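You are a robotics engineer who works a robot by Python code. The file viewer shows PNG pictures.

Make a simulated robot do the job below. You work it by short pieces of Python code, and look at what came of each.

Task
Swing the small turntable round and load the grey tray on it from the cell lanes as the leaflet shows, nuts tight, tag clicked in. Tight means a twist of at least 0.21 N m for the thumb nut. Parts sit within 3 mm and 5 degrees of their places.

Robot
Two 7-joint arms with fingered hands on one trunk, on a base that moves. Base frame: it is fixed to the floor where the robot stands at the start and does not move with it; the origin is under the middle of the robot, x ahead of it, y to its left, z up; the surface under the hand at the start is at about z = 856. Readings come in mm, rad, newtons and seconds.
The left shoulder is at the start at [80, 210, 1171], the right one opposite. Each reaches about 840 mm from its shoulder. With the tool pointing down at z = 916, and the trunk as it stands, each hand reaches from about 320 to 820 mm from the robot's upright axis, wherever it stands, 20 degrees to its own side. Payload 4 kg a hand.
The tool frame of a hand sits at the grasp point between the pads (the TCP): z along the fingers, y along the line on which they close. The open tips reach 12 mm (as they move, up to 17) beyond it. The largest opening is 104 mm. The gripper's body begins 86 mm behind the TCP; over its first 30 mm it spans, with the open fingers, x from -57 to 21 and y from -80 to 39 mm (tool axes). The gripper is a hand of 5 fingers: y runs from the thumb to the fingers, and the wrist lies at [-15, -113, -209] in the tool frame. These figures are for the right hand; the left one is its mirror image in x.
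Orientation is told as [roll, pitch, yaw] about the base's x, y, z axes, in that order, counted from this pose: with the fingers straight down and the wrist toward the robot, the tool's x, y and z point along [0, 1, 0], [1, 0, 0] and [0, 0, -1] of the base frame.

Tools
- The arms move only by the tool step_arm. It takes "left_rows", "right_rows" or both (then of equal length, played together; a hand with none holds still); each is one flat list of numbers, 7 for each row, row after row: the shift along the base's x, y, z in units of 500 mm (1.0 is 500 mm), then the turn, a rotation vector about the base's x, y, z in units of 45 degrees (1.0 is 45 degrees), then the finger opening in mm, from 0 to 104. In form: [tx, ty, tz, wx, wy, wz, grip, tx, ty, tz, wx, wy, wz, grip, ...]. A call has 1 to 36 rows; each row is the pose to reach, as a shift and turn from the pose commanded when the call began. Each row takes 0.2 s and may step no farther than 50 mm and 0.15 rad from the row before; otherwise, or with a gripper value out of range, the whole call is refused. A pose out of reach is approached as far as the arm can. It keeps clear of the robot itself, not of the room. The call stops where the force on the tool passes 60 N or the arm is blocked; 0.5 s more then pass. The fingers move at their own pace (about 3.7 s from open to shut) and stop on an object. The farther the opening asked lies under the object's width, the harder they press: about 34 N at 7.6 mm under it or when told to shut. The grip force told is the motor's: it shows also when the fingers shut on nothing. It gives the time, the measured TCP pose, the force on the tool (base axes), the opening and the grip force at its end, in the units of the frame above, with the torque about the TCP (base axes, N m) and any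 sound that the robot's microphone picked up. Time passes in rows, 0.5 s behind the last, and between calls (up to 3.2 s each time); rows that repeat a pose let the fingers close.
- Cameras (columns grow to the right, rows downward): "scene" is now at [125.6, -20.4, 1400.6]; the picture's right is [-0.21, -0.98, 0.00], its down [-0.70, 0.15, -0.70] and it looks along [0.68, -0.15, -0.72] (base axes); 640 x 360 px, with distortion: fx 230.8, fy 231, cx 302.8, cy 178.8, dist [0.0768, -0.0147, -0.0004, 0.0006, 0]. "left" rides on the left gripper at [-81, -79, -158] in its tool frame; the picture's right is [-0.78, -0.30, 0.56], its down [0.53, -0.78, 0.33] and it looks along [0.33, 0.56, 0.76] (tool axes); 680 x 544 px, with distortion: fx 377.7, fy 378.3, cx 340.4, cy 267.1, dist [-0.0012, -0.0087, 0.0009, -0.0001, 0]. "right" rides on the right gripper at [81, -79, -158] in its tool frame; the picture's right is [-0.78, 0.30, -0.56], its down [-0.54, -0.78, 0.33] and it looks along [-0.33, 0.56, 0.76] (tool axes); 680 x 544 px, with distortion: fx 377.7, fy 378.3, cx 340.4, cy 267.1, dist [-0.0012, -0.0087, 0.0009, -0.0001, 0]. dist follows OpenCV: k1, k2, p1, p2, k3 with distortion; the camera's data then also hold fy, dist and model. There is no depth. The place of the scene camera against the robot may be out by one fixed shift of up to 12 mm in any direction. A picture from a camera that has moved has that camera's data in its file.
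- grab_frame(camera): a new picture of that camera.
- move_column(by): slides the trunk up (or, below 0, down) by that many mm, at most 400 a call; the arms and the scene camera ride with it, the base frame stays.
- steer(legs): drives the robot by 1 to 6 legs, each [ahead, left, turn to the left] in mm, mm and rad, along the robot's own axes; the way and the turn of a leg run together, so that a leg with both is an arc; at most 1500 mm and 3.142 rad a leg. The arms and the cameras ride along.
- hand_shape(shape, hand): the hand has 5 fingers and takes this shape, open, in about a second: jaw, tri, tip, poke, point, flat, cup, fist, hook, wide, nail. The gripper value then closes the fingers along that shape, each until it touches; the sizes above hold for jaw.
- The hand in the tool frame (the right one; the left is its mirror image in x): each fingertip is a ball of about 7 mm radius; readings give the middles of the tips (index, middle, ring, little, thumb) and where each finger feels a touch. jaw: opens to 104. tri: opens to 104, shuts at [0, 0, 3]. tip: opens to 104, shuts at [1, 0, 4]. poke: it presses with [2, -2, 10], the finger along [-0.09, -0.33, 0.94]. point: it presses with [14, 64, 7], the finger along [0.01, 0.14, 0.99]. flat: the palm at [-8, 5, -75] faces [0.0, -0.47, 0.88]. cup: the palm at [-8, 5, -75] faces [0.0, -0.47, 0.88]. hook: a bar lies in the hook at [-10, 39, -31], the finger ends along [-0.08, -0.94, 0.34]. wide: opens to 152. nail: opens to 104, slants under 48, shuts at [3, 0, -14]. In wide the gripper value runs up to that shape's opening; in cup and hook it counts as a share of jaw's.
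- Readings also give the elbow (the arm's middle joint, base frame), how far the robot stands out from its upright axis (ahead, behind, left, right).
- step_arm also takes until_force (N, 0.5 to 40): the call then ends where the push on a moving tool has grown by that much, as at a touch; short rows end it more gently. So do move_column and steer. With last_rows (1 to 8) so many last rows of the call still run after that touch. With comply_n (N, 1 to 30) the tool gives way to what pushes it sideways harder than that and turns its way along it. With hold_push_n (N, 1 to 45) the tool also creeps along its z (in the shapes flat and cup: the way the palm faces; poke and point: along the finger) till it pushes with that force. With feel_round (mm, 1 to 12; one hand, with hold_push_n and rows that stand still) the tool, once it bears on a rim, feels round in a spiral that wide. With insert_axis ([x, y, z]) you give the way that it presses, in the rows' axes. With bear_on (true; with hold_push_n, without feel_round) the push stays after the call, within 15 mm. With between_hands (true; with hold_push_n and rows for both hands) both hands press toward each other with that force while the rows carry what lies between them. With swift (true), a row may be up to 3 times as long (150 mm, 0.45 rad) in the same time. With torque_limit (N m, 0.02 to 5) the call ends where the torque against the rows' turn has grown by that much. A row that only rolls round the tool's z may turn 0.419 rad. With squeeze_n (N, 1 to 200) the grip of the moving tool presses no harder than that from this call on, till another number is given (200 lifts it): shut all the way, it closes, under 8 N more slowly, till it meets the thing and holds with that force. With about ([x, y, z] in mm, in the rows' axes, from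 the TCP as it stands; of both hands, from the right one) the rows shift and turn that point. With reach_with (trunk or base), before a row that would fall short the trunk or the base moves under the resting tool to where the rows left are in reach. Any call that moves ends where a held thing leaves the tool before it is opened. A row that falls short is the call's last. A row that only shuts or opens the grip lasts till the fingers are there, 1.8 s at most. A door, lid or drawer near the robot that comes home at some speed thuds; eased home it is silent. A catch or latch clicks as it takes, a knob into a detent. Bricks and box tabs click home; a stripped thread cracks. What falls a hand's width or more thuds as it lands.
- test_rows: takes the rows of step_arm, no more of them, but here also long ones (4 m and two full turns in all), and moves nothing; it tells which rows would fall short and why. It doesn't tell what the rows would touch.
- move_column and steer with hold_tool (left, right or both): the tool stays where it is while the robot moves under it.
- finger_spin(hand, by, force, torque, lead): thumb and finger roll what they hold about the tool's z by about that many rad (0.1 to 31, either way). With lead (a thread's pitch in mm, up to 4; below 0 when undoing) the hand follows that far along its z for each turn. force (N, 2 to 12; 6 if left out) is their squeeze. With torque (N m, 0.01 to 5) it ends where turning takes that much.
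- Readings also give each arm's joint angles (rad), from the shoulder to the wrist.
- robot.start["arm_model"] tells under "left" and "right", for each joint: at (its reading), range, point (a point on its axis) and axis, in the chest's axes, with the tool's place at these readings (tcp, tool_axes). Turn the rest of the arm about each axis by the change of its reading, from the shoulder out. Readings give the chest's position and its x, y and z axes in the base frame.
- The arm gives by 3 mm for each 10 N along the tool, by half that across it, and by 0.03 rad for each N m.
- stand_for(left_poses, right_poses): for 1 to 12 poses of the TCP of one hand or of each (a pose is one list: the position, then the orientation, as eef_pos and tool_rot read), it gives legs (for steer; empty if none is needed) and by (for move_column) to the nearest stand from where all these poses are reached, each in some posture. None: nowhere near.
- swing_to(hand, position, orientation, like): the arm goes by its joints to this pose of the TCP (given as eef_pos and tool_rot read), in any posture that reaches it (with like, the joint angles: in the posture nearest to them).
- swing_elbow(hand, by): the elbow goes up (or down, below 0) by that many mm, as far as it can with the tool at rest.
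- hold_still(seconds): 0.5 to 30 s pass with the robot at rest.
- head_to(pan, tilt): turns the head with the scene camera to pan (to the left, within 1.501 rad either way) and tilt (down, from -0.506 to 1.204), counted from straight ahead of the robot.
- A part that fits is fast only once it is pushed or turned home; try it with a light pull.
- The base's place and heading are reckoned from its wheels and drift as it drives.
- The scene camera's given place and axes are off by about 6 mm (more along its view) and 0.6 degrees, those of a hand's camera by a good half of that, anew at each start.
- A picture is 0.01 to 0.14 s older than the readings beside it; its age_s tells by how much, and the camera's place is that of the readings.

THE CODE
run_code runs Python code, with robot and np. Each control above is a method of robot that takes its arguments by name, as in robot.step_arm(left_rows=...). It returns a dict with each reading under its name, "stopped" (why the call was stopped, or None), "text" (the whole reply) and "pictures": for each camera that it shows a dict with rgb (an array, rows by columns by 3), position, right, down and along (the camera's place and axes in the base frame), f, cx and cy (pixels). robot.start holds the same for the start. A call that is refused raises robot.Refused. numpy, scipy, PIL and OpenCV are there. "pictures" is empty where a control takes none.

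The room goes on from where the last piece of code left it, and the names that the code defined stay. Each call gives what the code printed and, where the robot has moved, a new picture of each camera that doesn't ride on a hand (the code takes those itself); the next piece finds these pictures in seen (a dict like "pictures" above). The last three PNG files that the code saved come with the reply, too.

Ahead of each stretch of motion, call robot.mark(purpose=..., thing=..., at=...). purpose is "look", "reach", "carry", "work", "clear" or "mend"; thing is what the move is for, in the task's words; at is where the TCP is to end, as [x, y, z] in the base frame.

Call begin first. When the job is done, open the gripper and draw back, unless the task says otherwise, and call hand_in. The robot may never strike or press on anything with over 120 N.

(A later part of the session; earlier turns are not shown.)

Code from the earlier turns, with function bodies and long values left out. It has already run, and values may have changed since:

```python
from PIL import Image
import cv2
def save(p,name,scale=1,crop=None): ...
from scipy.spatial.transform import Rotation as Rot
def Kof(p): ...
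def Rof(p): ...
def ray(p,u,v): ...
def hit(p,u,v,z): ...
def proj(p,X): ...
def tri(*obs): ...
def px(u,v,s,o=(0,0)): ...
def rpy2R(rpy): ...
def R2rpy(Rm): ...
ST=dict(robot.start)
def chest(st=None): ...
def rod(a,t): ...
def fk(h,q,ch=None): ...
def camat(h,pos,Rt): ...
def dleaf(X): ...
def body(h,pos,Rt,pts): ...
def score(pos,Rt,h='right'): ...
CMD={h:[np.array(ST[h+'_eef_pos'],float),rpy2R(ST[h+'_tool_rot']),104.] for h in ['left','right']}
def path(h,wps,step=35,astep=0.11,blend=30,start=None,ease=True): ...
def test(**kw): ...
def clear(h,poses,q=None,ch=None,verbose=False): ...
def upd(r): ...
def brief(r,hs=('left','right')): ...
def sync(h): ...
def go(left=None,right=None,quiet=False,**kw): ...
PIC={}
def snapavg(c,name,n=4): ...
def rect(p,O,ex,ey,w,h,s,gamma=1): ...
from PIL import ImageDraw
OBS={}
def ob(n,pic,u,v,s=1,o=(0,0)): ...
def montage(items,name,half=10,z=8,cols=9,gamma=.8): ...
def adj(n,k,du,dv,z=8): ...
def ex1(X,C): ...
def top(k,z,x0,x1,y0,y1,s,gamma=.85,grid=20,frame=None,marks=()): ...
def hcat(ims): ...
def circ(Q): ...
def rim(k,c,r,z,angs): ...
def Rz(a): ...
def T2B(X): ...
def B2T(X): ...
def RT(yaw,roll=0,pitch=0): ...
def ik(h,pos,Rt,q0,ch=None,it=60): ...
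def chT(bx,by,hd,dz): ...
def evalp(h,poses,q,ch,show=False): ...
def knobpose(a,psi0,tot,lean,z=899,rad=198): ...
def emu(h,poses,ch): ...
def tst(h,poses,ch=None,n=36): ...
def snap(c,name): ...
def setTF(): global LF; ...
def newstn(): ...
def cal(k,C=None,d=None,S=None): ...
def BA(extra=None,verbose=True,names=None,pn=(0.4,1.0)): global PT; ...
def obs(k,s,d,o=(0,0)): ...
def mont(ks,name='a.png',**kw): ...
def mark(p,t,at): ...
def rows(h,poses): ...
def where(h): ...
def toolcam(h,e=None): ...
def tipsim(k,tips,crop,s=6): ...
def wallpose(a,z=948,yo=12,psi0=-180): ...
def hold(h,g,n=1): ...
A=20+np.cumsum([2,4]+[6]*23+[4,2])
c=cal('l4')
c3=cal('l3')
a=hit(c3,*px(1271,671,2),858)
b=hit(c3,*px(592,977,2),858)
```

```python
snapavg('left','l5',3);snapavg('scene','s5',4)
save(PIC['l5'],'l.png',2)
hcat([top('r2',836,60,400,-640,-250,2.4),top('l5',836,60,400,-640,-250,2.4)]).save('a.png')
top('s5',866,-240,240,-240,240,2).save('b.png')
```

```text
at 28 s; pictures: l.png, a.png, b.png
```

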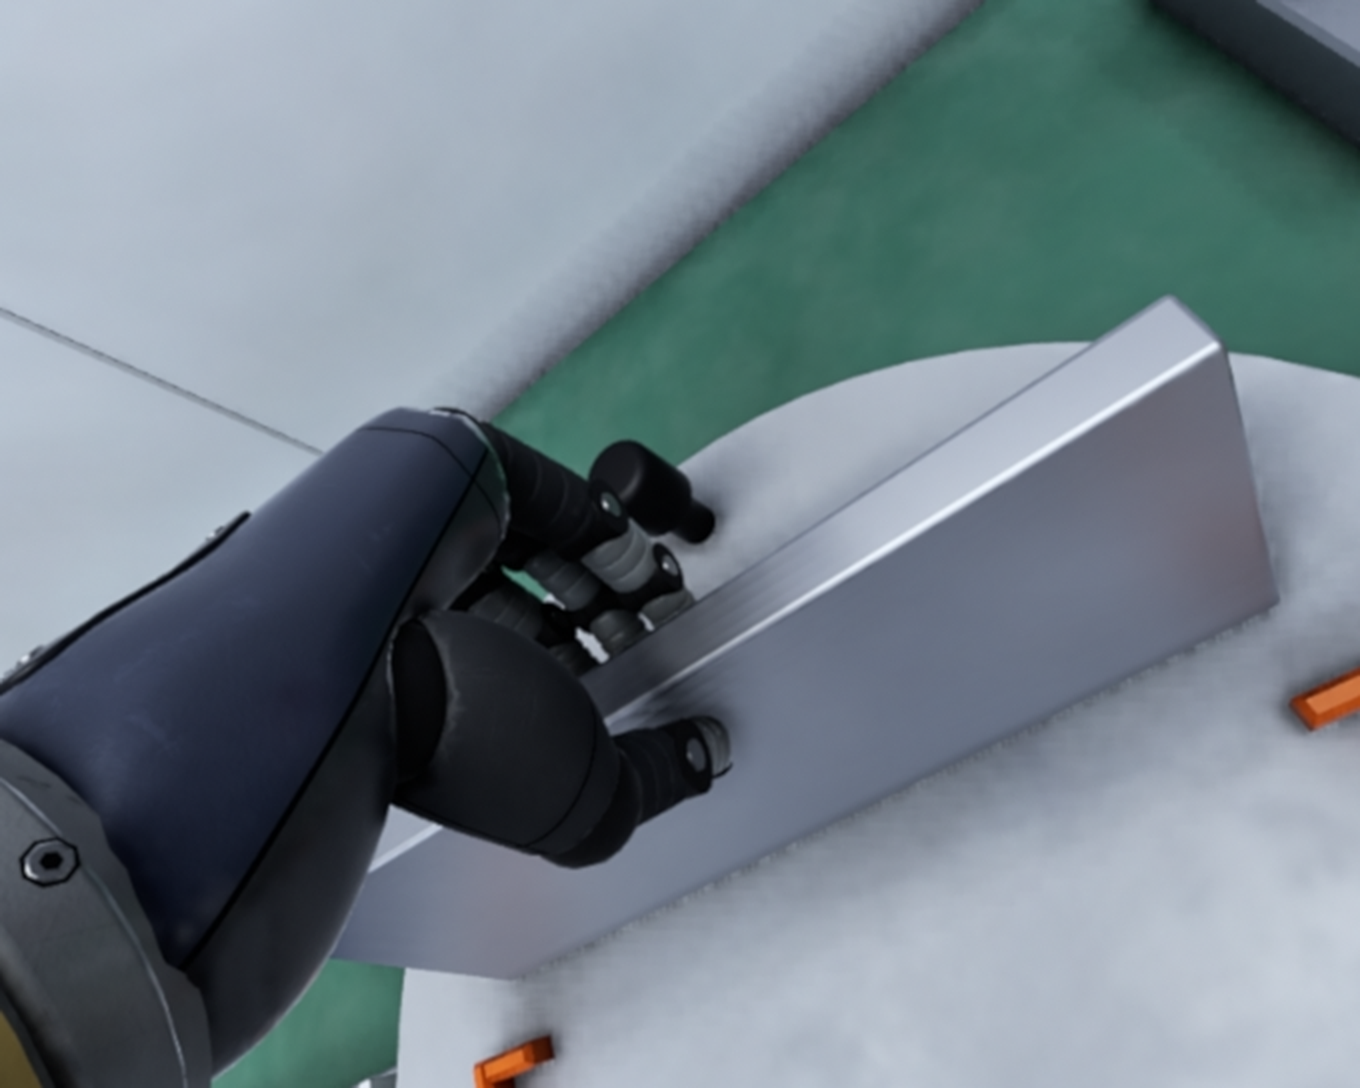

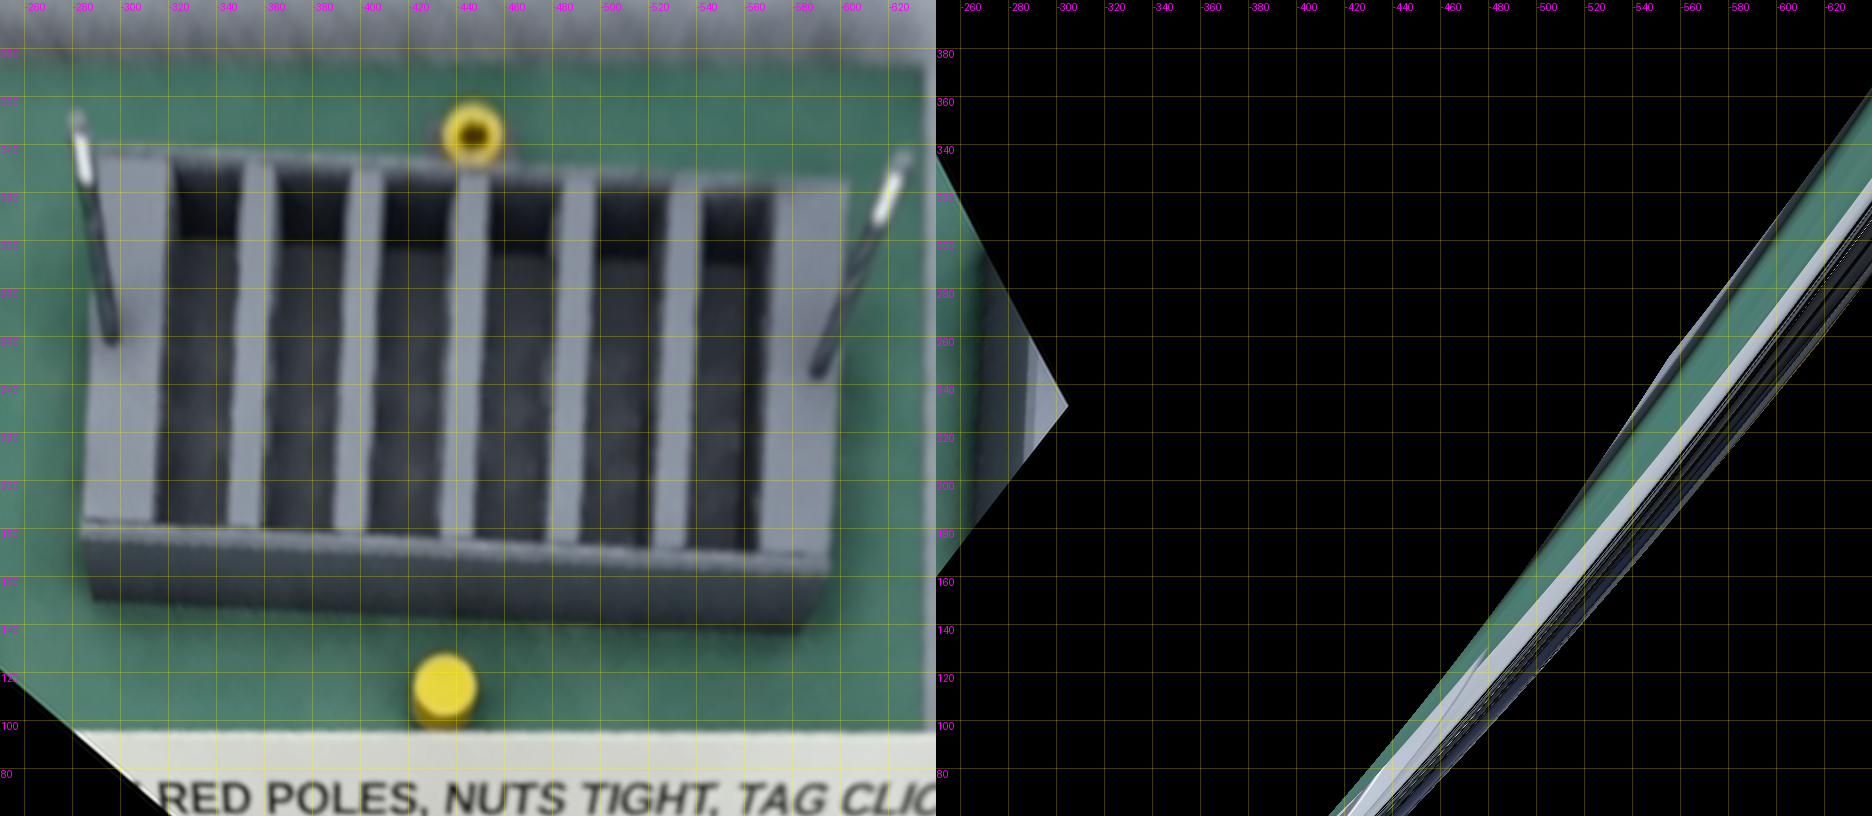

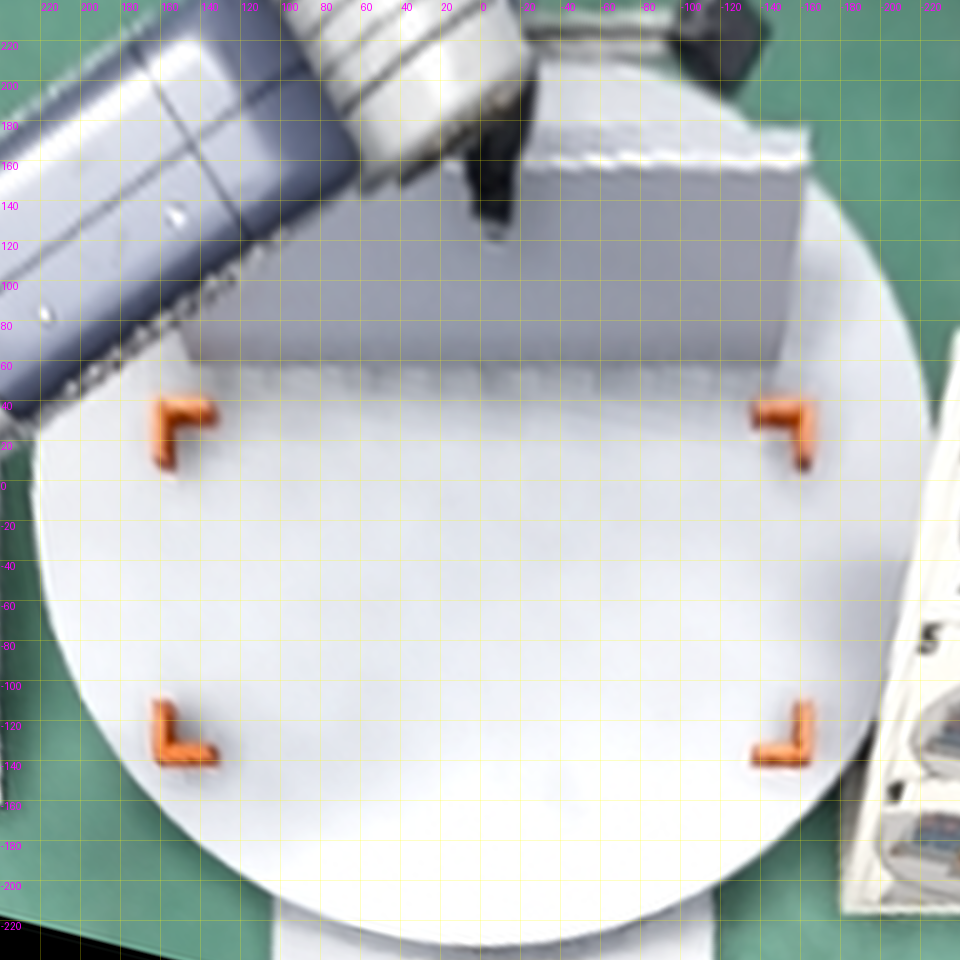

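```python
c=cal('l5');a=hit(c,*px(1280,601,2),858);b=hit(c,*px(513,979,2),858);print(a,b,'angle',180+np.degrees(np.arctan2(-(b-a)[0],(b-a)[1])))
print('robot',B2T([184.4,-24.3,0]),c3['position'])
for n,uv in dict(e1=(740,500),e1b=(290,158),e2=(870,438),e2b=(425,5),e3=(850,410),e3b=(510,0),e0=(260,135)).items():
    d=ray(c3,*px(*uv,2));print(n,[(c3['position']+d*(x-c3['position'][0])/d[0]).round() for x in (-380,-420,-476,-520)])
s1=cal('s1');s2=cal('s2')
for n,uv in dict(footR=(1240,975),footL=(540,925),footL2=(465,920)).items(): print(n,hit(s1,*px(*uv,3),0).round())
print('base tip',[hit(s1,*px(935,1052,3),z).round()-[-657,-70,0] for z in (200,300)])
print('base side',[hit(c3,*px(868,394,2),z).round() for z in (200,300)])
print('bin',hit(s2,*px(1620,680,3),0).round(),hit(s2,*px(1735,715,3),20).round())
TRAY=np.array([250,-443,824.]);NEST=np.array([-50.5,-2,877.])
def trial(h,b,y0,y1,show=False):
    ch=chT(*b);c0,cR=chest();M=ch[1]@Rz(ST['robot x, y, heading'][2]).T
    st=[ch[0]+M@(CMD[h][0]-c0)+([0,0,220] if h=='left' else [0,0,0]),M@CMD[h][1],104]
    pre=path(h,[(T2B([170,-443,1130]),RT(y0*.8)),(T2B(TRAY+[0,0,70]),RT(y0)),(T2B(TRAY),)],start=st,step=70,astep=.25)
    car=path(h,[(T2B(TRAY+[-20,20,200]),),(T2B([150,-150,1100]),RT((y0+y1)/2)),(T2B(NEST+[0,40,200]),RT(y1)),(T2B(NEST),)],start=[T2B(TRAY),RT(y0),100],step=70,astep=.25)
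    c,e,m,q=evalp(h,pre,ST[h+'_joint angles'],ch,show);c2,e2,m2,q2=evalp(h,car,q,ch,show)
    print(h,b,np.round([c,e,m,c2,e2,m2],2),q.round(2),q2.round(2));return pre+car,ch
for b in [(-440,-280,45,180),(-440,-200,45,180),(-440,-120,45,150),(-420,-200,30,180),(-420,-120,40,150),(-420,-120,55,180)]:
    ps,ch=trial('right',b,-92.6,90);print('    ',tst('right',ps,ch)[:300])
for b in [(-420,-300,-45,150),(-420,-300,-60,180)]:
    ps,ch=trial('left',b,-92.6,90);print('    ',tst('left',ps,ch)[:300])
```

```text
[  60.969 -151.899  858.   ] [ 61.127 143.957 858.   ] angle 179.9693255527592
robot [-476.358  -43.662    0.   ] [ -17.361  101.022 1163.328]
e1 [array([-380.,  -55.,  666.]), array([-420.,  -73.,  611.]), array([-476.,  -97.,  534.]), array([-520., -116.,  473.])]
e1b [array([-380.,  -56., 1064.]), array([-420.,  -73., 1053.]), array([-476.,  -97., 1038.]), array([-520., -116., 1026.])]
e2 [array([-380.,   58.,  636.]), array([-420.,   54.,  578.]), array([-476.,   47.,  497.]), array([-520.,   42.,  433.])]
e2b [array([-380.,   33., 1064.]), array([-420.,   25., 1053.]), array([-476.,   15., 1038.]), array([-520.,    6., 1026.])]
e3 [array([-380.,   60.,  683.]), array([-420.,   56.,  630.]), array([-476.,   49.,  556.]), array([-520.,   44.,  497.])]
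e3b [array([-380.,   59., 1043.]), array([-420.,   55., 1030.]), array([-476.,   48., 1011.]), array([-520.,   43.,  997.])]
e0 [array([-380.,  -56., 1078.]), array([-420.,  -73., 1068.]), array([-476.,  -97., 1055.]), array([-520., -116., 1045.])]
footR [-218. -613.    0.]
footL [-211.  602.    0.]
footL2 [-207.  735.    0.]
base tip [array([273., -25., 200.]), array([259., -23., 300.])]
base side [array([-750.,   54.,  200.]), array([-674.,   59.,  300.])]
bin [  216. -2029.     0.] [   78. -2169.    20.]
right (-440, -280, 45, 180) [80.27  0.    0.02 13.82  0.    0.21] [ 1.    1.03 -1.83  0.52  0.9  -1.35  2.27] [ 0.68  1.15 -2.14  1.47  0.74 -0.41  0.58]
     every row is in reach
right (-440, -200, 45, 180) [46.6   0.    0.    7.74  0.    0.15] [ 1.18  0.95 -1.56  0.53  0.57 -1.32  2.1 ] [ 1.05  1.07 -2.21  1.67  0.7  -0.45  0.34]
     every row is in reach
right (-440, -120, 45, 150) [  4.56   0.     0.   -11.98   0.     0.09] [ 1.34  0.9  -1.2   0.59  0.23 -1.33  1.85] [ 1.65  0.89 -2.18  1.89  0.91 -0.72 -0.32]
     every row is in reach
right (-420, -200, 30, 180) [77.18  0.    0.01 10.95  0.    0.19] [ 0.75  1.   -1.7   0.44  0.79 -1.31  2.17] [ 0.55  1.13 -2.15  1.53  0.79 -0.41  0.43]
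     right hand would fall short: row 30, 31, 32, 33, 34 (row 30: the arm would meet the other arm; short by 44.0 mm and 0.262 rad; another posture of the arm reaches the last pose; with reach_with the robot looks for a place from which the rows are in reach)
right (-420, -120, 40, 150) [13.57  0.    0.   -2.83  0.    0.09] [ 1.31  0.92 -1.4   0.7   0.36 -1.37  1.95] [ 1.35  1.02 -2.23  1.89  0.79 -0.59  0.01]
     every row is in reach
right (-420, -120, 55, 180) [-32.11   0.     0.01 -32.98   0.     0.08] [ 1.36  0.67 -0.18  0.6  -0.57 -1.18  1.56] [ 1.25 -0.43 -0.42  1.91  0.47 -1.46 -1.52]
     every row is in reach
left (-420, -300, -45, 150) [30.94  0.    0.38 17.65  0.    0.  ] [ 0.75  0.91 -0.94  0.43  1.45 -1.06 -1.51] [ 1.16 -0.34  0.14  1.98 -0.53 -1.34  1.11]
     every row is in reach
left (-420, -300, -60, 180) [24.02  0.    0.32  4.66  0.    0.03] [ 1.17  0.82 -0.97  0.5   1.43 -1.08 -1.61] [ 1.47 -0.28  0.33  1.83 -0.43 -1.16  0.95]
     every row is in reach
at 28 s; pictures: scene
```

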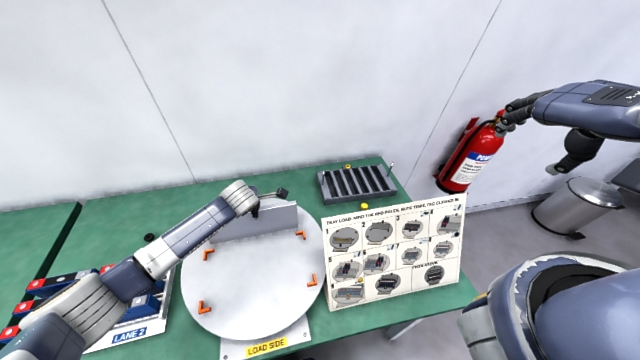

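```python
def side(k,x,s=7,y=(-75,75),z=(-90,25)):
    h=PIC[k]['cam'];c=toolcam(h);c['rgb']=PIC[k]['rgb']
    im=Image.fromarray(rect(c,[x,y[0],z[0]],np.array([0,1,0.]),np.array([0,0,1.]),y[1]-y[0],z[1]-z[0],s,.6));dr=ImageDraw.Draw(im,'RGBA')
    for v in range(-100,100,10):
        dr.line([(v-y[0])*s,0,(v-y[0])*s,im.height],fill=(255,255,0,60));dr.text(((v-y[0])*s,0),str(v),fill=(255,0,255));dr.line([0,(v-z[0])*s,im.width,(v-z[0])*s],fill=(255,255,0,60));dr.text((0,(v-z[0])*s),str(v),fill=(255,0,255))
    return im
hcat([side('l5',-14,4.2),side('l3',-14,4.2),side('l2',-14,4.2)]).save('a.png')
for b in [(-385,-230,28,180),(-380,-180,25,180)]:
    ps,ch=trial('right',b,-92.6,90,show=b[1]==-230)
```

```text
[ 113. -467. 1316.] cl 123 5 e 0.0 [ 1.7   1.22 -0.53  2.17  1.34 -1.78 -0.12] elb [-124. -643. 1231.] wr [ -50. -502. 1486.]
[ 121. -464. 1292.] cl 114 5 e 0.0 [ 1.67  1.19 -0.65  2.26  1.11 -1.8   0.14] elb [-119. -638. 1223.] wr [ -46. -471. 1463.]
[ 128. -461. 1268.] cl 113 5 e 0.0 [ 1.63  1.19 -0.8   2.3   0.9  -1.84  0.42] elb [-111. -636. 1225.] wr [ -35. -440. 1441.]
[ 135. -458. 1244.] cl 120 5 e 0.0 [ 1.58  1.22 -0.98  2.3   0.73 -1.91  0.73] elb [ -98. -636. 1237.] wr [ -18. -411. 1421.]
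[ 142. -455. 1221.] cl 131 5 e 0.0 [ 1.51  1.27 -1.13  2.25  0.63 -1.99  1.05] elb [ -79. -632. 1252.] wr [   4. -386. 1403.]
[ 150. -452. 1197.] cl 187 5 e 0.0 [ 1.47  1.45 -1.34  2.16  0.75 -1.97  1.48] elb [ -64. -640. 1310.] wr [  32. -365. 1385.]
[ 157. -449. 1173.] cl 190 20 e 0.0 [ 1.39  1.53 -1.47  2.05  0.86 -1.98  1.8 ] elb [ -42. -629. 1336.] wr [  63. -349. 1369.]
[ 164. -446. 1149.] cl 197 20 e 0.0 [ 1.32  1.56 -1.56  1.92  0.97 -1.98  2.06] elb [ -24. -616. 1347.] wr [  97. -340. 1352.]
[ 174. -443. 1118.] cl 205 16 e 0.0 [ 1.25  1.57 -1.66  1.78  1.07 -1.93  2.26] elb [  -9. -603. 1351.] wr [ 130. -338. 1327.]
[ 196. -443. 1053.] cl 203 14 e 0.0 [ 1.16  1.49 -1.81  1.61  1.03 -1.8   2.35] elb [   9. -584. 1331.] wr [ 162. -334. 1263.]
[ 218. -443.  989.] cl 185 4 e 0.0 [ 1.07  1.37 -1.89  1.39  0.98 -1.7   2.4 ] elb [  24. -559. 1297.] wr [ 193. -331. 1198.]
[ 240. -443.  924.] cl 155 5 e 0.0 [ 0.95  1.24 -1.92  1.1   0.95 -1.59  2.41] elb [  35. -526. 1260.] wr [ 225. -329. 1134.]
[ 250. -443.  858.] cl 124 5 e 0.0 [ 0.82  1.11 -1.92  0.81  0.94 -1.45  2.38] elb [  38. -488. 1223.] wr [ 240. -329. 1067.]
[ 250. -443.  824.] cl 107 5 e 0.0 [ 0.75  1.04 -1.92  0.66  0.93 -1.37  2.36] elb [  36. -468. 1205.] wr [ 240. -329. 1033.]
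[ 247. -440.  858.] cl 123 5 e 0.0 [ 0.83  1.11 -1.92  0.83  0.93 -1.46  2.4 ] elb [  38. -489. 1223.] wr [ 237. -326. 1067.]
[ 240. -433.  925.] cl 155 5 e 0.0 [ 0.92  1.24 -1.89  1.07  0.97 -1.62  2.44] elb [  40. -517. 1257.] wr [ 230. -319. 1135.]
[ 233. -426.  993.] cl 185 4 e 0.0 [ 0.96  1.36 -1.84  1.24  1.04 -1.76  2.46] elb [  41. -533. 1294.] wr [ 223. -312. 1202.]
[ 223. -400. 1030.] cl 207 4 e 0.0 [ 0.96  1.46 -1.84  1.39  1.09 -1.79  2.44] elb [  45. -534. 1321.] wr [ 198. -288. 1239.]
[ 211. -358. 1042.] cl 209 14 e 0.0 [ 0.92  1.51 -1.86  1.53  1.07 -1.75  2.38] elb [  52. -523. 1337.] wr [ 160. -256. 1251.]
[ 199. -317. 1054.] cl 197 14 e 0.0 [ 0.87  1.55 -1.87  1.64  1.04 -1.71  2.31] elb [  59. -510. 1349.] wr [ 124. -230. 1263.]
[ 187. -275. 1065.] cl 184 19 e 0.0 [ 0.81  1.58 -1.86  1.73  1.01 -1.66  2.21] elb [  65. -495. 1359.] wr [  93. -208. 1274.]
[ 174. -233. 1077.] cl 165 20 e 0.0 [ 0.76  1.61 -1.85  1.79  0.98 -1.6   2.09] elb [  71. -480. 1369.] wr [  68. -191. 1286.]
[ 162. -191. 1089.] cl 149 20 e 0.0 [ 0.71  1.64 -1.83  1.82  0.97 -1.52  1.96] elb [  75. -465. 1377.] wr [  49. -176. 1298.]
[ 146. -151. 1097.] cl 138 20 e 0.0 [ 0.66  1.67 -1.81  1.85  0.95 -1.43  1.81] elb [  78. -451. 1383.] wr [  32. -164. 1307.]
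[ 119. -121. 1096.] cl 120 20 e 0.0 [ 0.63  1.67 -1.82  1.9   0.92 -1.33  1.69] elb [  80. -443. 1384.] wr [  12. -161. 1306.]
[  88.  -92. 1093.] cl 106 20 e 0.0 [ 0.6   1.66 -1.83  1.93  0.89 -1.22  1.56] elb [  82. -433. 1382.] wr [  -6. -157. 1302.]
[  57.  -63. 1089.] cl 102 20 e 0.0 [ 0.55  1.65 -1.84  1.94  0.89 -1.1   1.4 ] elb [  84. -419. 1380.] wr [ -19. -149. 1299.]
[  27.  -34. 1086.] cl 108 20 e 0.0 [ 0.49  1.65 -1.85  1.91  0.92 -0.97  1.22] elb [  86. -402. 1379.] wr [ -26. -136. 1295.]
[  -4.   -6. 1082.] cl 123 20 e 0.0 [ 0.42  1.65 -1.86  1.86  1.01 -0.84  1.01] elb [  87. -379. 1380.] wr [ -31. -117. 1292.]
[ -34.   23. 1078.] cl 145 20 e 0.0 [ 0.32  1.65 -1.88  1.78  1.15 -0.71  0.74] elb [  85. -352. 1382.] wr [ -34.  -92. 1288.]
[ -51.   32. 1045.] cl 149 18 e 0.0 [ 0.27  1.58 -1.94  1.72  1.15 -0.62  0.61] elb [  84. -336. 1361.] wr [ -36.  -82. 1254.]
[-51.  18. 978.] cl 104 12 e 0.0 [ 0.29  1.42 -2.05  1.67  0.92 -0.55  0.7 ] elb [  83. -340. 1316.] wr [ -36.  -95. 1187.]
[-51.   5. 911.] cl 45 11 e 0.0 [ 0.31  1.25 -2.13  1.56  0.72 -0.47  0.73] elb [  74. -348. 1265.] wr [ -36. -109. 1120.]
[-51.  -2. 877.] cl 16 11 e 0.0 [ 0.33  1.16 -2.16  1.49  0.64 -0.43  0.73] elb [  66. -353. 1240.] wr [ -36. -115. 1086.]
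right (-385, -230, 28, 180) [106.78   0.     0.02  16.11   0.     0.22] [ 0.75  1.04 -1.92  0.66  0.93 -1.37  2.36] [ 0.33  1.16 -2.16  1.49  0.64 -0.43  0.73]
right (-380, -180, 25, 180) [87.41  0.    0.02 14.06  0.    0.19] [ 0.8   1.01 -1.82  0.66  0.79 -1.36  2.27] [ 0.45  1.13 -2.19  1.6   0.59 -0.44  0.65]
at 28 s; pictures: a.png
```

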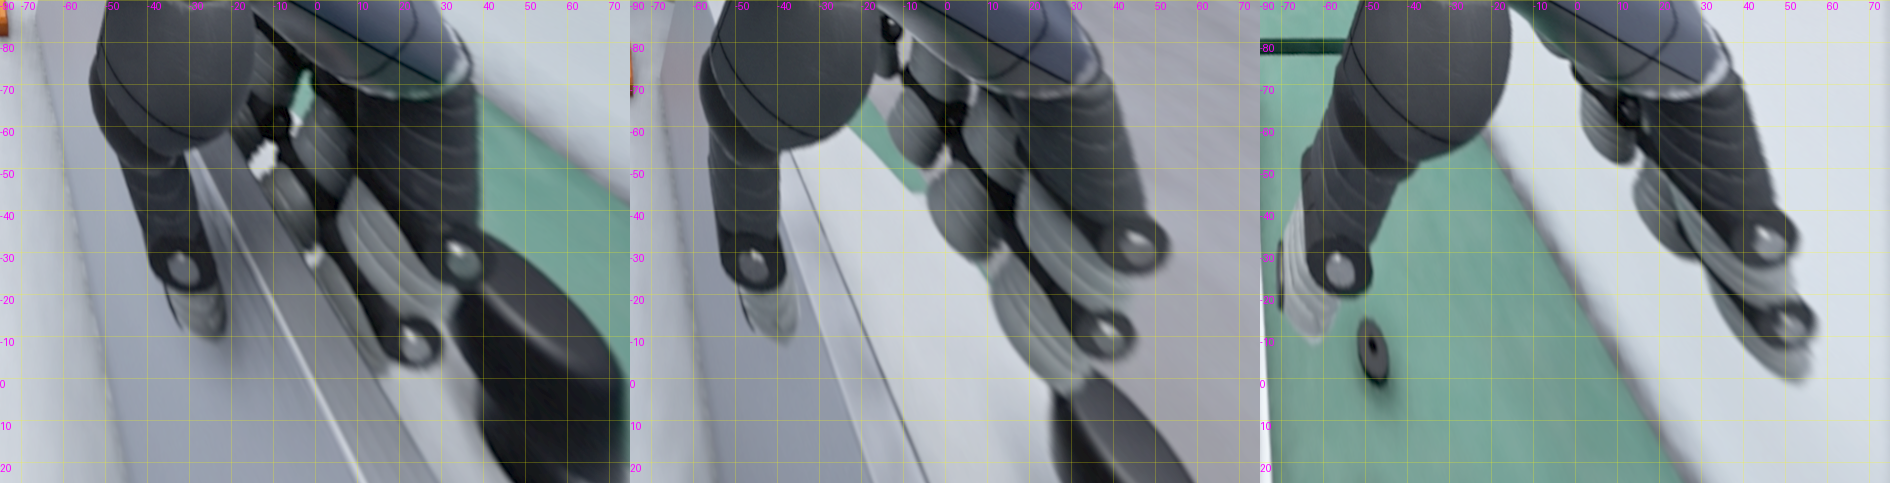

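```python
def RB(X):
    x,y,a=ST['robot x, y, heading'];return Rz(a)@np.array(X,float)+[x,y,0]
sync('left');p,Rm,_=CMD['left'];W=RB([400,370,1150])
mark('clear','small turntable',W)
ps=[(p,Rm,36)]+path('left',[(p+[0,0,70],None,44),(W,RT(0),44)],start=[p,Rm,36],step=42)
print(tst('left',ps))
r=go(left=ps,quiet=True);where('left')
snapavg('left','l6',3);snapavg('scene','s6',4)
mark('reach','grey tray',T2B([254,-465,826]))
r=robot.steer(legs=[[44,-204,0.49]]);upd(r);brief(r)
newstn()
for c,n in (('scene','s7'),('left','l7'),('right','r7')): snapavg(c,n,3)
save(PIC['s7'],'s.png',3);save(PIC['r7'],'r.png',2)
hcat([Image.fromarray(PIC[k]['rgb']).resize((1020,816),Image.LANCZOS) for k in ('l6','l7')]).save('l.png')
```

```text
every row is in reach
left T pos [ -77.3  327.  1151. ] rpy [ 0.2 -0.3  0.8] F [0.6 0.6 0. ] Tq [ 0.02 -0.    0.03] w 43.8 gf 0.1 tips [[-6.2, 28.8, 3.4], [10.9, 29.4, 4.5], [28.0, 28.7, 0.4], [42.6, 32.3, -11.8], [-0.4, -30.0, 2.8]]
t: 34.1 | left_eef_pos: [526.5, 221.5, 1150.8] | left_tool_rot: [0.002, -0.007, 0.235] | left_wrist_force: [-0.2, 0.4, -0.3] | left_ft_torque: [-0.03, 0.0, 0.02] | left_width: 43.8 | left_grip_force: 0.1 | left_shape: jaw | left_joint angles: [1.587, 0.97, -1.1, 2.077, 1.033, -1.578, 0.173] | left_elbow: [179.6, 220.0, 1173.1] | right_eef_pos: [622.5, -588.6, 1330.6] | right_tool_rot: [-0.424, -0.204, 0.47] | right_wrist_force: [0.3, 1.6, -0.7] | right_ft_torque: [0.0, 0.01, 0.0] | right_width: 70.6 | right_grip_force: 0.1 | right_shape: jaw | right_joint angles: [1.749, 1.262, -0.497, 2.122, 1.482, -1.761, -0.244] | right_elbow: [345.7, -700.5, 1243.9] | robot x, y, heading: [219.4, -235.0, 0.217] | chest position: [219.0, -228.7, 1350.9]
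at 34 s; pictures: scene, s.png, r.png
```

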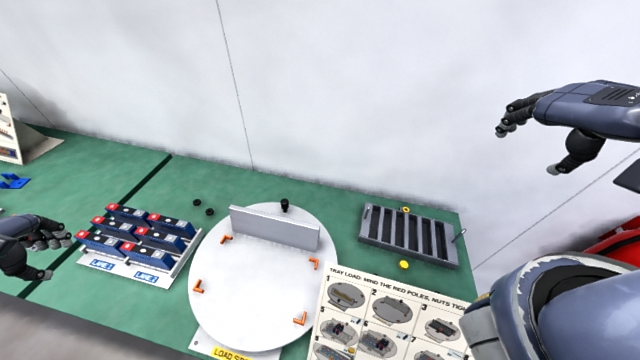

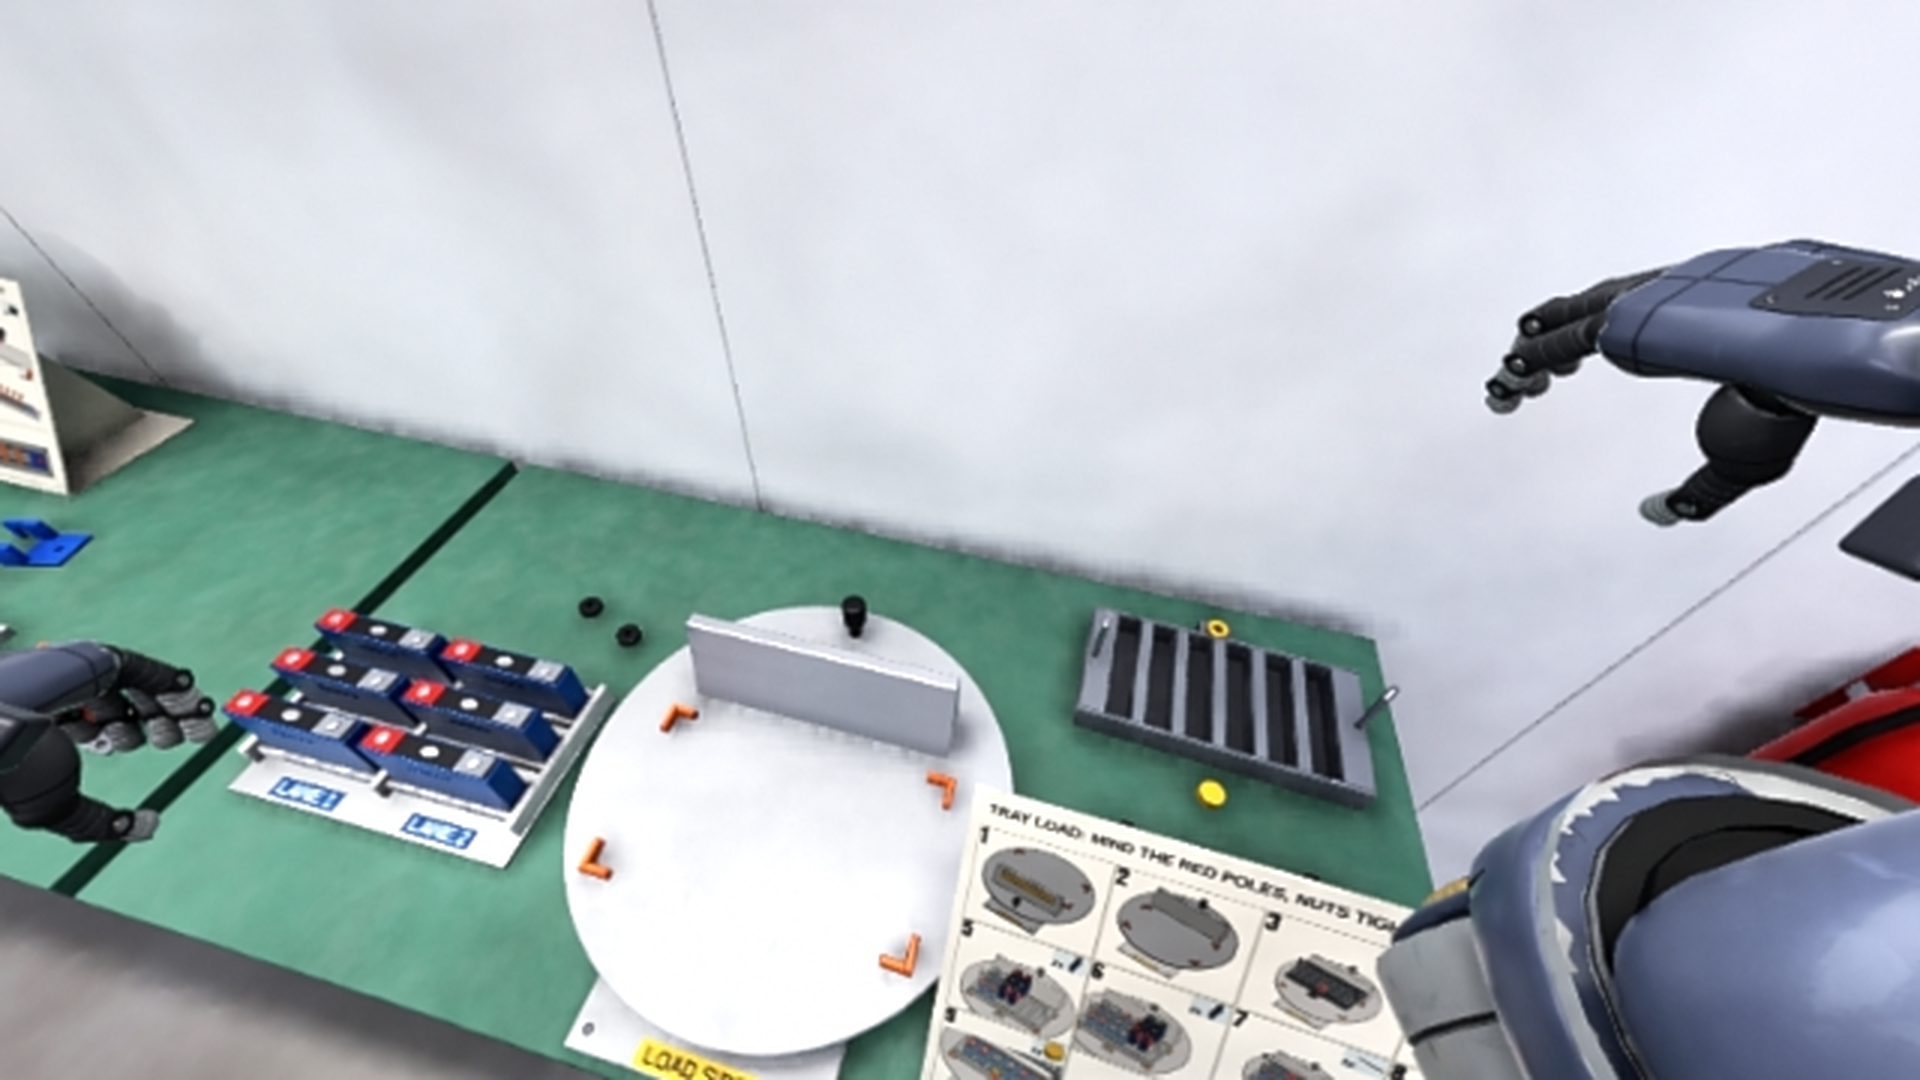

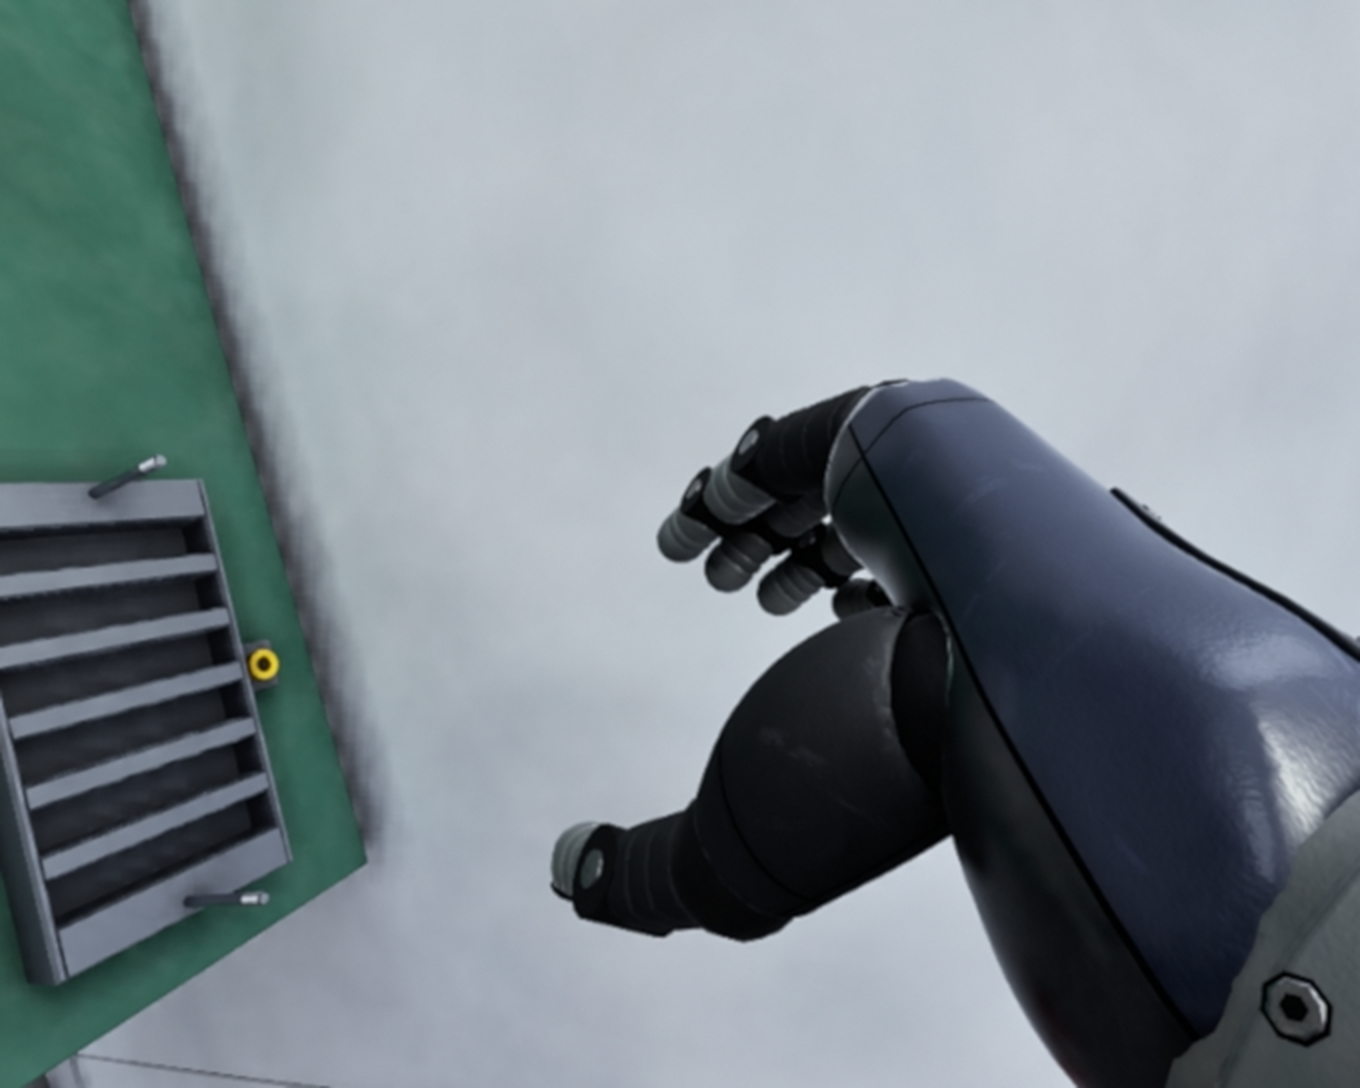

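```python
def blob(k,u,v,r,mode='white'):
    im=PIC[k]['rgb'].astype(np.float32);z=4;R=int(r*2.2+2);W=2*R*z
    for it in range(2):
        uu,vv=np.meshgrid(u+(np.arange(W)-W/2+.5)/z,v+(np.arange(W)-W/2+.5)/z)
        c=cv2.remap(im,uu.astype(np.float32),vv.astype(np.float32),cv2.INTER_CUBIC)
        g={'white':c.min(2),'yellow':c[...,0]-c[...,2],'dark':-c.mean(2)}[mode];d=np.hypot(uu-u,vv-v)
        hi=np.percentile(g[d<r],85);lo=np.percentile(g[(d>1.3*r)&(d<1.9*r)],55);m=(g>(hi+lo)/2).astype(np.uint8)
        n,lab=cv2.connectedComponents(m);ls=lab[(d<r)&(m>0)]
        if len(ls)==0 or hi-lo<15: return None
        mm=lab==np.bincount(ls).argmax()
        if mm.sum()/z/z>np.pi*r*r*2.2: return None
        u,v=uu[mm].mean(),vv[mm].mean()
    return (u,v)
obs('s7',3,dict(lfTL=(976,785),nut1=(589,605),nut2=(627,633),laneFR=(504,866),c4r=(383,738),c4m=(429,751),c4g=(476,763),c5r=(424,690),c5m=(468,702),c5g=(511,713),c6r=(462,649),c6m=(503,661),c6g=(545,670),c1r=(246,702),c1m=(290,715),c1g=(333,725),c2r=(294,657),c2m=(336,668),c2g=(377,678),c3r=(337,619),c3m=(377,630),c3g=(417,638),stud1=(1107,619),stud2=(1398,688),sock=(1218,628),tag=(1212,793),tabFR=(1375,640),scrL=(587,1028),tFL=(1096,608),tFR=(1357,674),tNL=(1077,709),tNR=(1375,798),nFL=(675,708),nFR=(951,779),nNL=(583,869),nNR=(910,973)))
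obs('r7',2,dict(stud1=(162,460),stud2=(265,898),sock=(263,663),tabFR=(368,861),tFL=(202,479),tFR=(291,860),tNR=(62,982)))
obs('r2',2,dict(tNL=(103,282),tNR=(347,602),tFL=(255,237)))
obs('l4',2,dict(tNL=(1241,113),nut2=(344,1032)))
obs('s2',3,dict(tFL=(949,516),tFR=(1146,492),tNL=(974,603),tNR=(1192,571)))
obs('s0',3,dict(c1r=(280,510),c1m=(337,514),c1g=(394,514),c2r=(316,471),c2m=(371,476),c2g=(426,476),c3r=(351,438),c3m=(402,442),c3g=(453,443)))
obs('l0',2,dict(c3r=(511,597),c3m=(564,579),c3g=(615,559),c2m=(564,650),c2g=(618,634),c1g=(621,715)))
CN=['c%d%s'%(i,s) for i in range(1,7) for s in 'rmg']
def refine(k,n,uv=None,X=None):
    c=cal(k);X=PT.get(n,np.array([-30,500,903.])) if X is None else X
    uv=uv or tuple(proj(c,X)[0]);r=c['f']*(7.5 if n[2]=='m' else 6)/((X-c['position'])@c['along']);b=blob(k,*uv,r)
    return b if b and np.hypot(b[0]-uv[0],b[1]-uv[1])<r*1.2 else None
for n in CN:
    for k in list(OBS[n]):
        b=refine(k,n,OBS[n][k])
        if b and np.hypot(*(np.array(b)-OBS[n][k]))<1.2: OBS[n][k]=b
def ex1(X,C):
    o=[]
    for grp,sd in (([n for n in CN if n[2]!='m'],.3),([n for n in CN if n[2]=='m'],.3),(['nut1','nut2'],.3),(['oFL','oFR'],.5),(['wTRf','wTLf'],.5),(['wBRf','wBLf'],.5),(['tFL','tFR','tNL','tNR'],.5),(['stud1','stud2'],.5),(['scrL','scrR'],.3)):
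        z=[X[n][2] for n in grp if n in X];o+=[(v-np.mean(z))/sd for v in z]
    return o+[(X['wBRf'][2]-856)/5]
BA(ex1,pn=(0.8,1.5))
hcat([Image.fromarray(PIC[k]['rgb']).resize((1020,816),Image.LANCZOS) for k in ('l6','l7')]).save('l.png')
```

```text
l0 23 rms 0.66 [ 0.3  1.6 -0.3 -2.4  0.  -1.7] [('c6r', array([-1.4, -1.8])), ('c6g', array([-0.8, -1.5])), ('c6m', array([-1.2, -2.1]))]
l2 7 rms 0.55 [ 0.3  0.1 -0.2 -0.6  0.1 -0.9] []
l3 6 rms 1.37 [ 0.6 -0.6  1.   0.6  0.7  0.2] [('wTLf', array([ 2.2, -0. ])), ('wTLb', array([ 3.9, -0.1]))]
l4 2 rms 0.74 [-1.5 -1.4 -0.5  1.  -0.9  1.1] [('nut2', array([-1.4, -0.4]))]
r0 8 rms 0.38 [-1.   0.4  0.4 -0.2 -0.9 -0.6] []
r1 6 rms 0.55 [ 0.4 -1.1  0.8  1.6  0.3  0.1] []
r2 9 rms 0.38 [ 1.   0.1 -0.5  1.1  0.7 -0.1] []
r7 7 rms 0.47 [-0.4  0.6 -0.1 -0.6 -0.6 -0.3] [('tFR', array([-1.2, -0.5]))]
s0 29 rms 0.59 [-0.5  0.1 -0.1 -0.2 -0.6  0.5] [('c6g', array([-2. , -0.9]))]
s1 15 rms 0.33 [-0.2  0.1 -0.  -0.4 -1.1 -0.6] []
s2 36 rms 0.37 [ 0.3  0.2 -0.1 -0.2 -0.2 -0.9] [('tNL', array([-0.1, -1.3]))]
s7 32 rms 0.62 [ 0.2 -0.4  0.4  0.5  1.7  1.2] [('c4g', array([-1.5, -1.1])), ('c1r', array([0. , 1.9])), ('c1m', array([-0.1,  1.7])), ('c2r', array([-0.1,  1.9]))]
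{'scene': array([  4.7,  18.3,  -9.5, -12.5,   6.7,   1.1]), 'left': array([ 3.7, -1.8, -4.8, -1. , -1.1, -2.6]), 'right': array([ 0.3, -0.2,  6. ,  4.3,  2. ,  2.3])} {0: array([ 649.3  , -109.   ,   -0.278]), 1: array([ 654.509, -116.652,   -0.286]), 2: array([ 653.635, -112.783,   -0.281])}
lfTL [ -52.9 -190.  1066.3]; lfBL [-203.6 -190.8  806.3]; oFL [132.6 158.9 870.1]; oFR [ 134.  -163.8  870.2]; nut2 [135.7 295.5 820.2]; nut1 [163.5 369.2 820.3]; wTRf [-101.3 -150.5  966.5]; wTRb [ -87.2 -150.5  965.7]; wBRf [-122.4 -150.8  859.8]; wTLf [-101.7  146.1  966.3]; wBLf [-122.9  144.6  860.2]; laneFR [-148.2  262.1  815.9]; c4r [-92.6 394.3 916.6]; c4g [-91.3 294.1 916. ]; c4m [-92.3 343.3 913.3]; c5r [-39.4 394.2 916.7]; c5g [-39.  293.5 916.6]; c5m [-39.1 343.4 913.3]; c6r [ 19.3 398.8 913.3]; c6g [ 19.4 296.8 911.6]; c6m [ 19.6 347.2 909.2]; lfTR [ -52.  -609.6 1064.9]; lfBR [-202.4 -611.9  805.8]; stud1 [ 250.8 -295.4  923.9]; stud2 [ 240.9 -586.9  923.7]; sock [ 342.  -442.4  837.3]; tag [ 125.3 -434.4  819.5]; tabFR [ 411.5 -645.1  801.8]; oNL [-40.  158.4 861.1]; wTLb [-87.5 146.4 967.5]; scrL [-242.   102.   811.3]; knob [-198.    -2.9  915. ]; scrR [-239.9 -106.6  811.1]; c1r [-100.9  542.   920.5]; c1m [-99.8 492.9 915.8]; c1g [-93.6 449.8 916.6]; c2r [-47.1 545.4 917.8]; c2m [-40.7 499.4 913.5]; c2g [-41.3 449.7 916.7]; c3r [  9.1 544.2 920. ]; c3m [ 11.5 498.1 914.2]; c3g [ 12.6 449.3 916.7]; tFL [ 328.5 -288.7  843.5]; tFR [ 311.  -592.6  848.4]; tNL [ 171.7 -280.8  842.2]; tNR [ 162.9 -593.   836.1]
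at 34 s; pictures: none, as the robot has not moved
```

```python
for c,n in (('scene','s8'),('left','l8'),('right','r8')):
    p=snapavg(c,n,3);o=PIC[n[0]+'7'];print(n,p['position']-o['position'],Rot.from_matrix(Rof(o).T@Rof(p)).as_rotvec()*1000,cv2.phaseCorrelate(o['rgb'].mean(2),p['rgb'].mean(2)))
r=robot.grab_frame(camera='scene');print(r['text'])
hcat([Image.fromarray(PIC[k]['rgb']).resize((986,789),Image.LANCZOS) for k in ('l6','l7')]).save('l.png')
mont(['s7','r7','l4','l0'],cols=10)
```

```text
s8 [0. 0. 0.] [-0.  0.  0.] ((0.00229858161071661, 0.0041561302625154894), 0.9975490237237022)
l8 [0. 0. 0.] [0. 0. 0.] ((0.004130746246062245, 0.0030468092150499615), 0.9703019961660465)
r8 [0. 0. 0.] [ 0. -0.  0.] ((0.002760321619575734, -0.0017534476680793887), 0.9685777197245965)
taken
at 34 s; pictures: l.png, a.png
```

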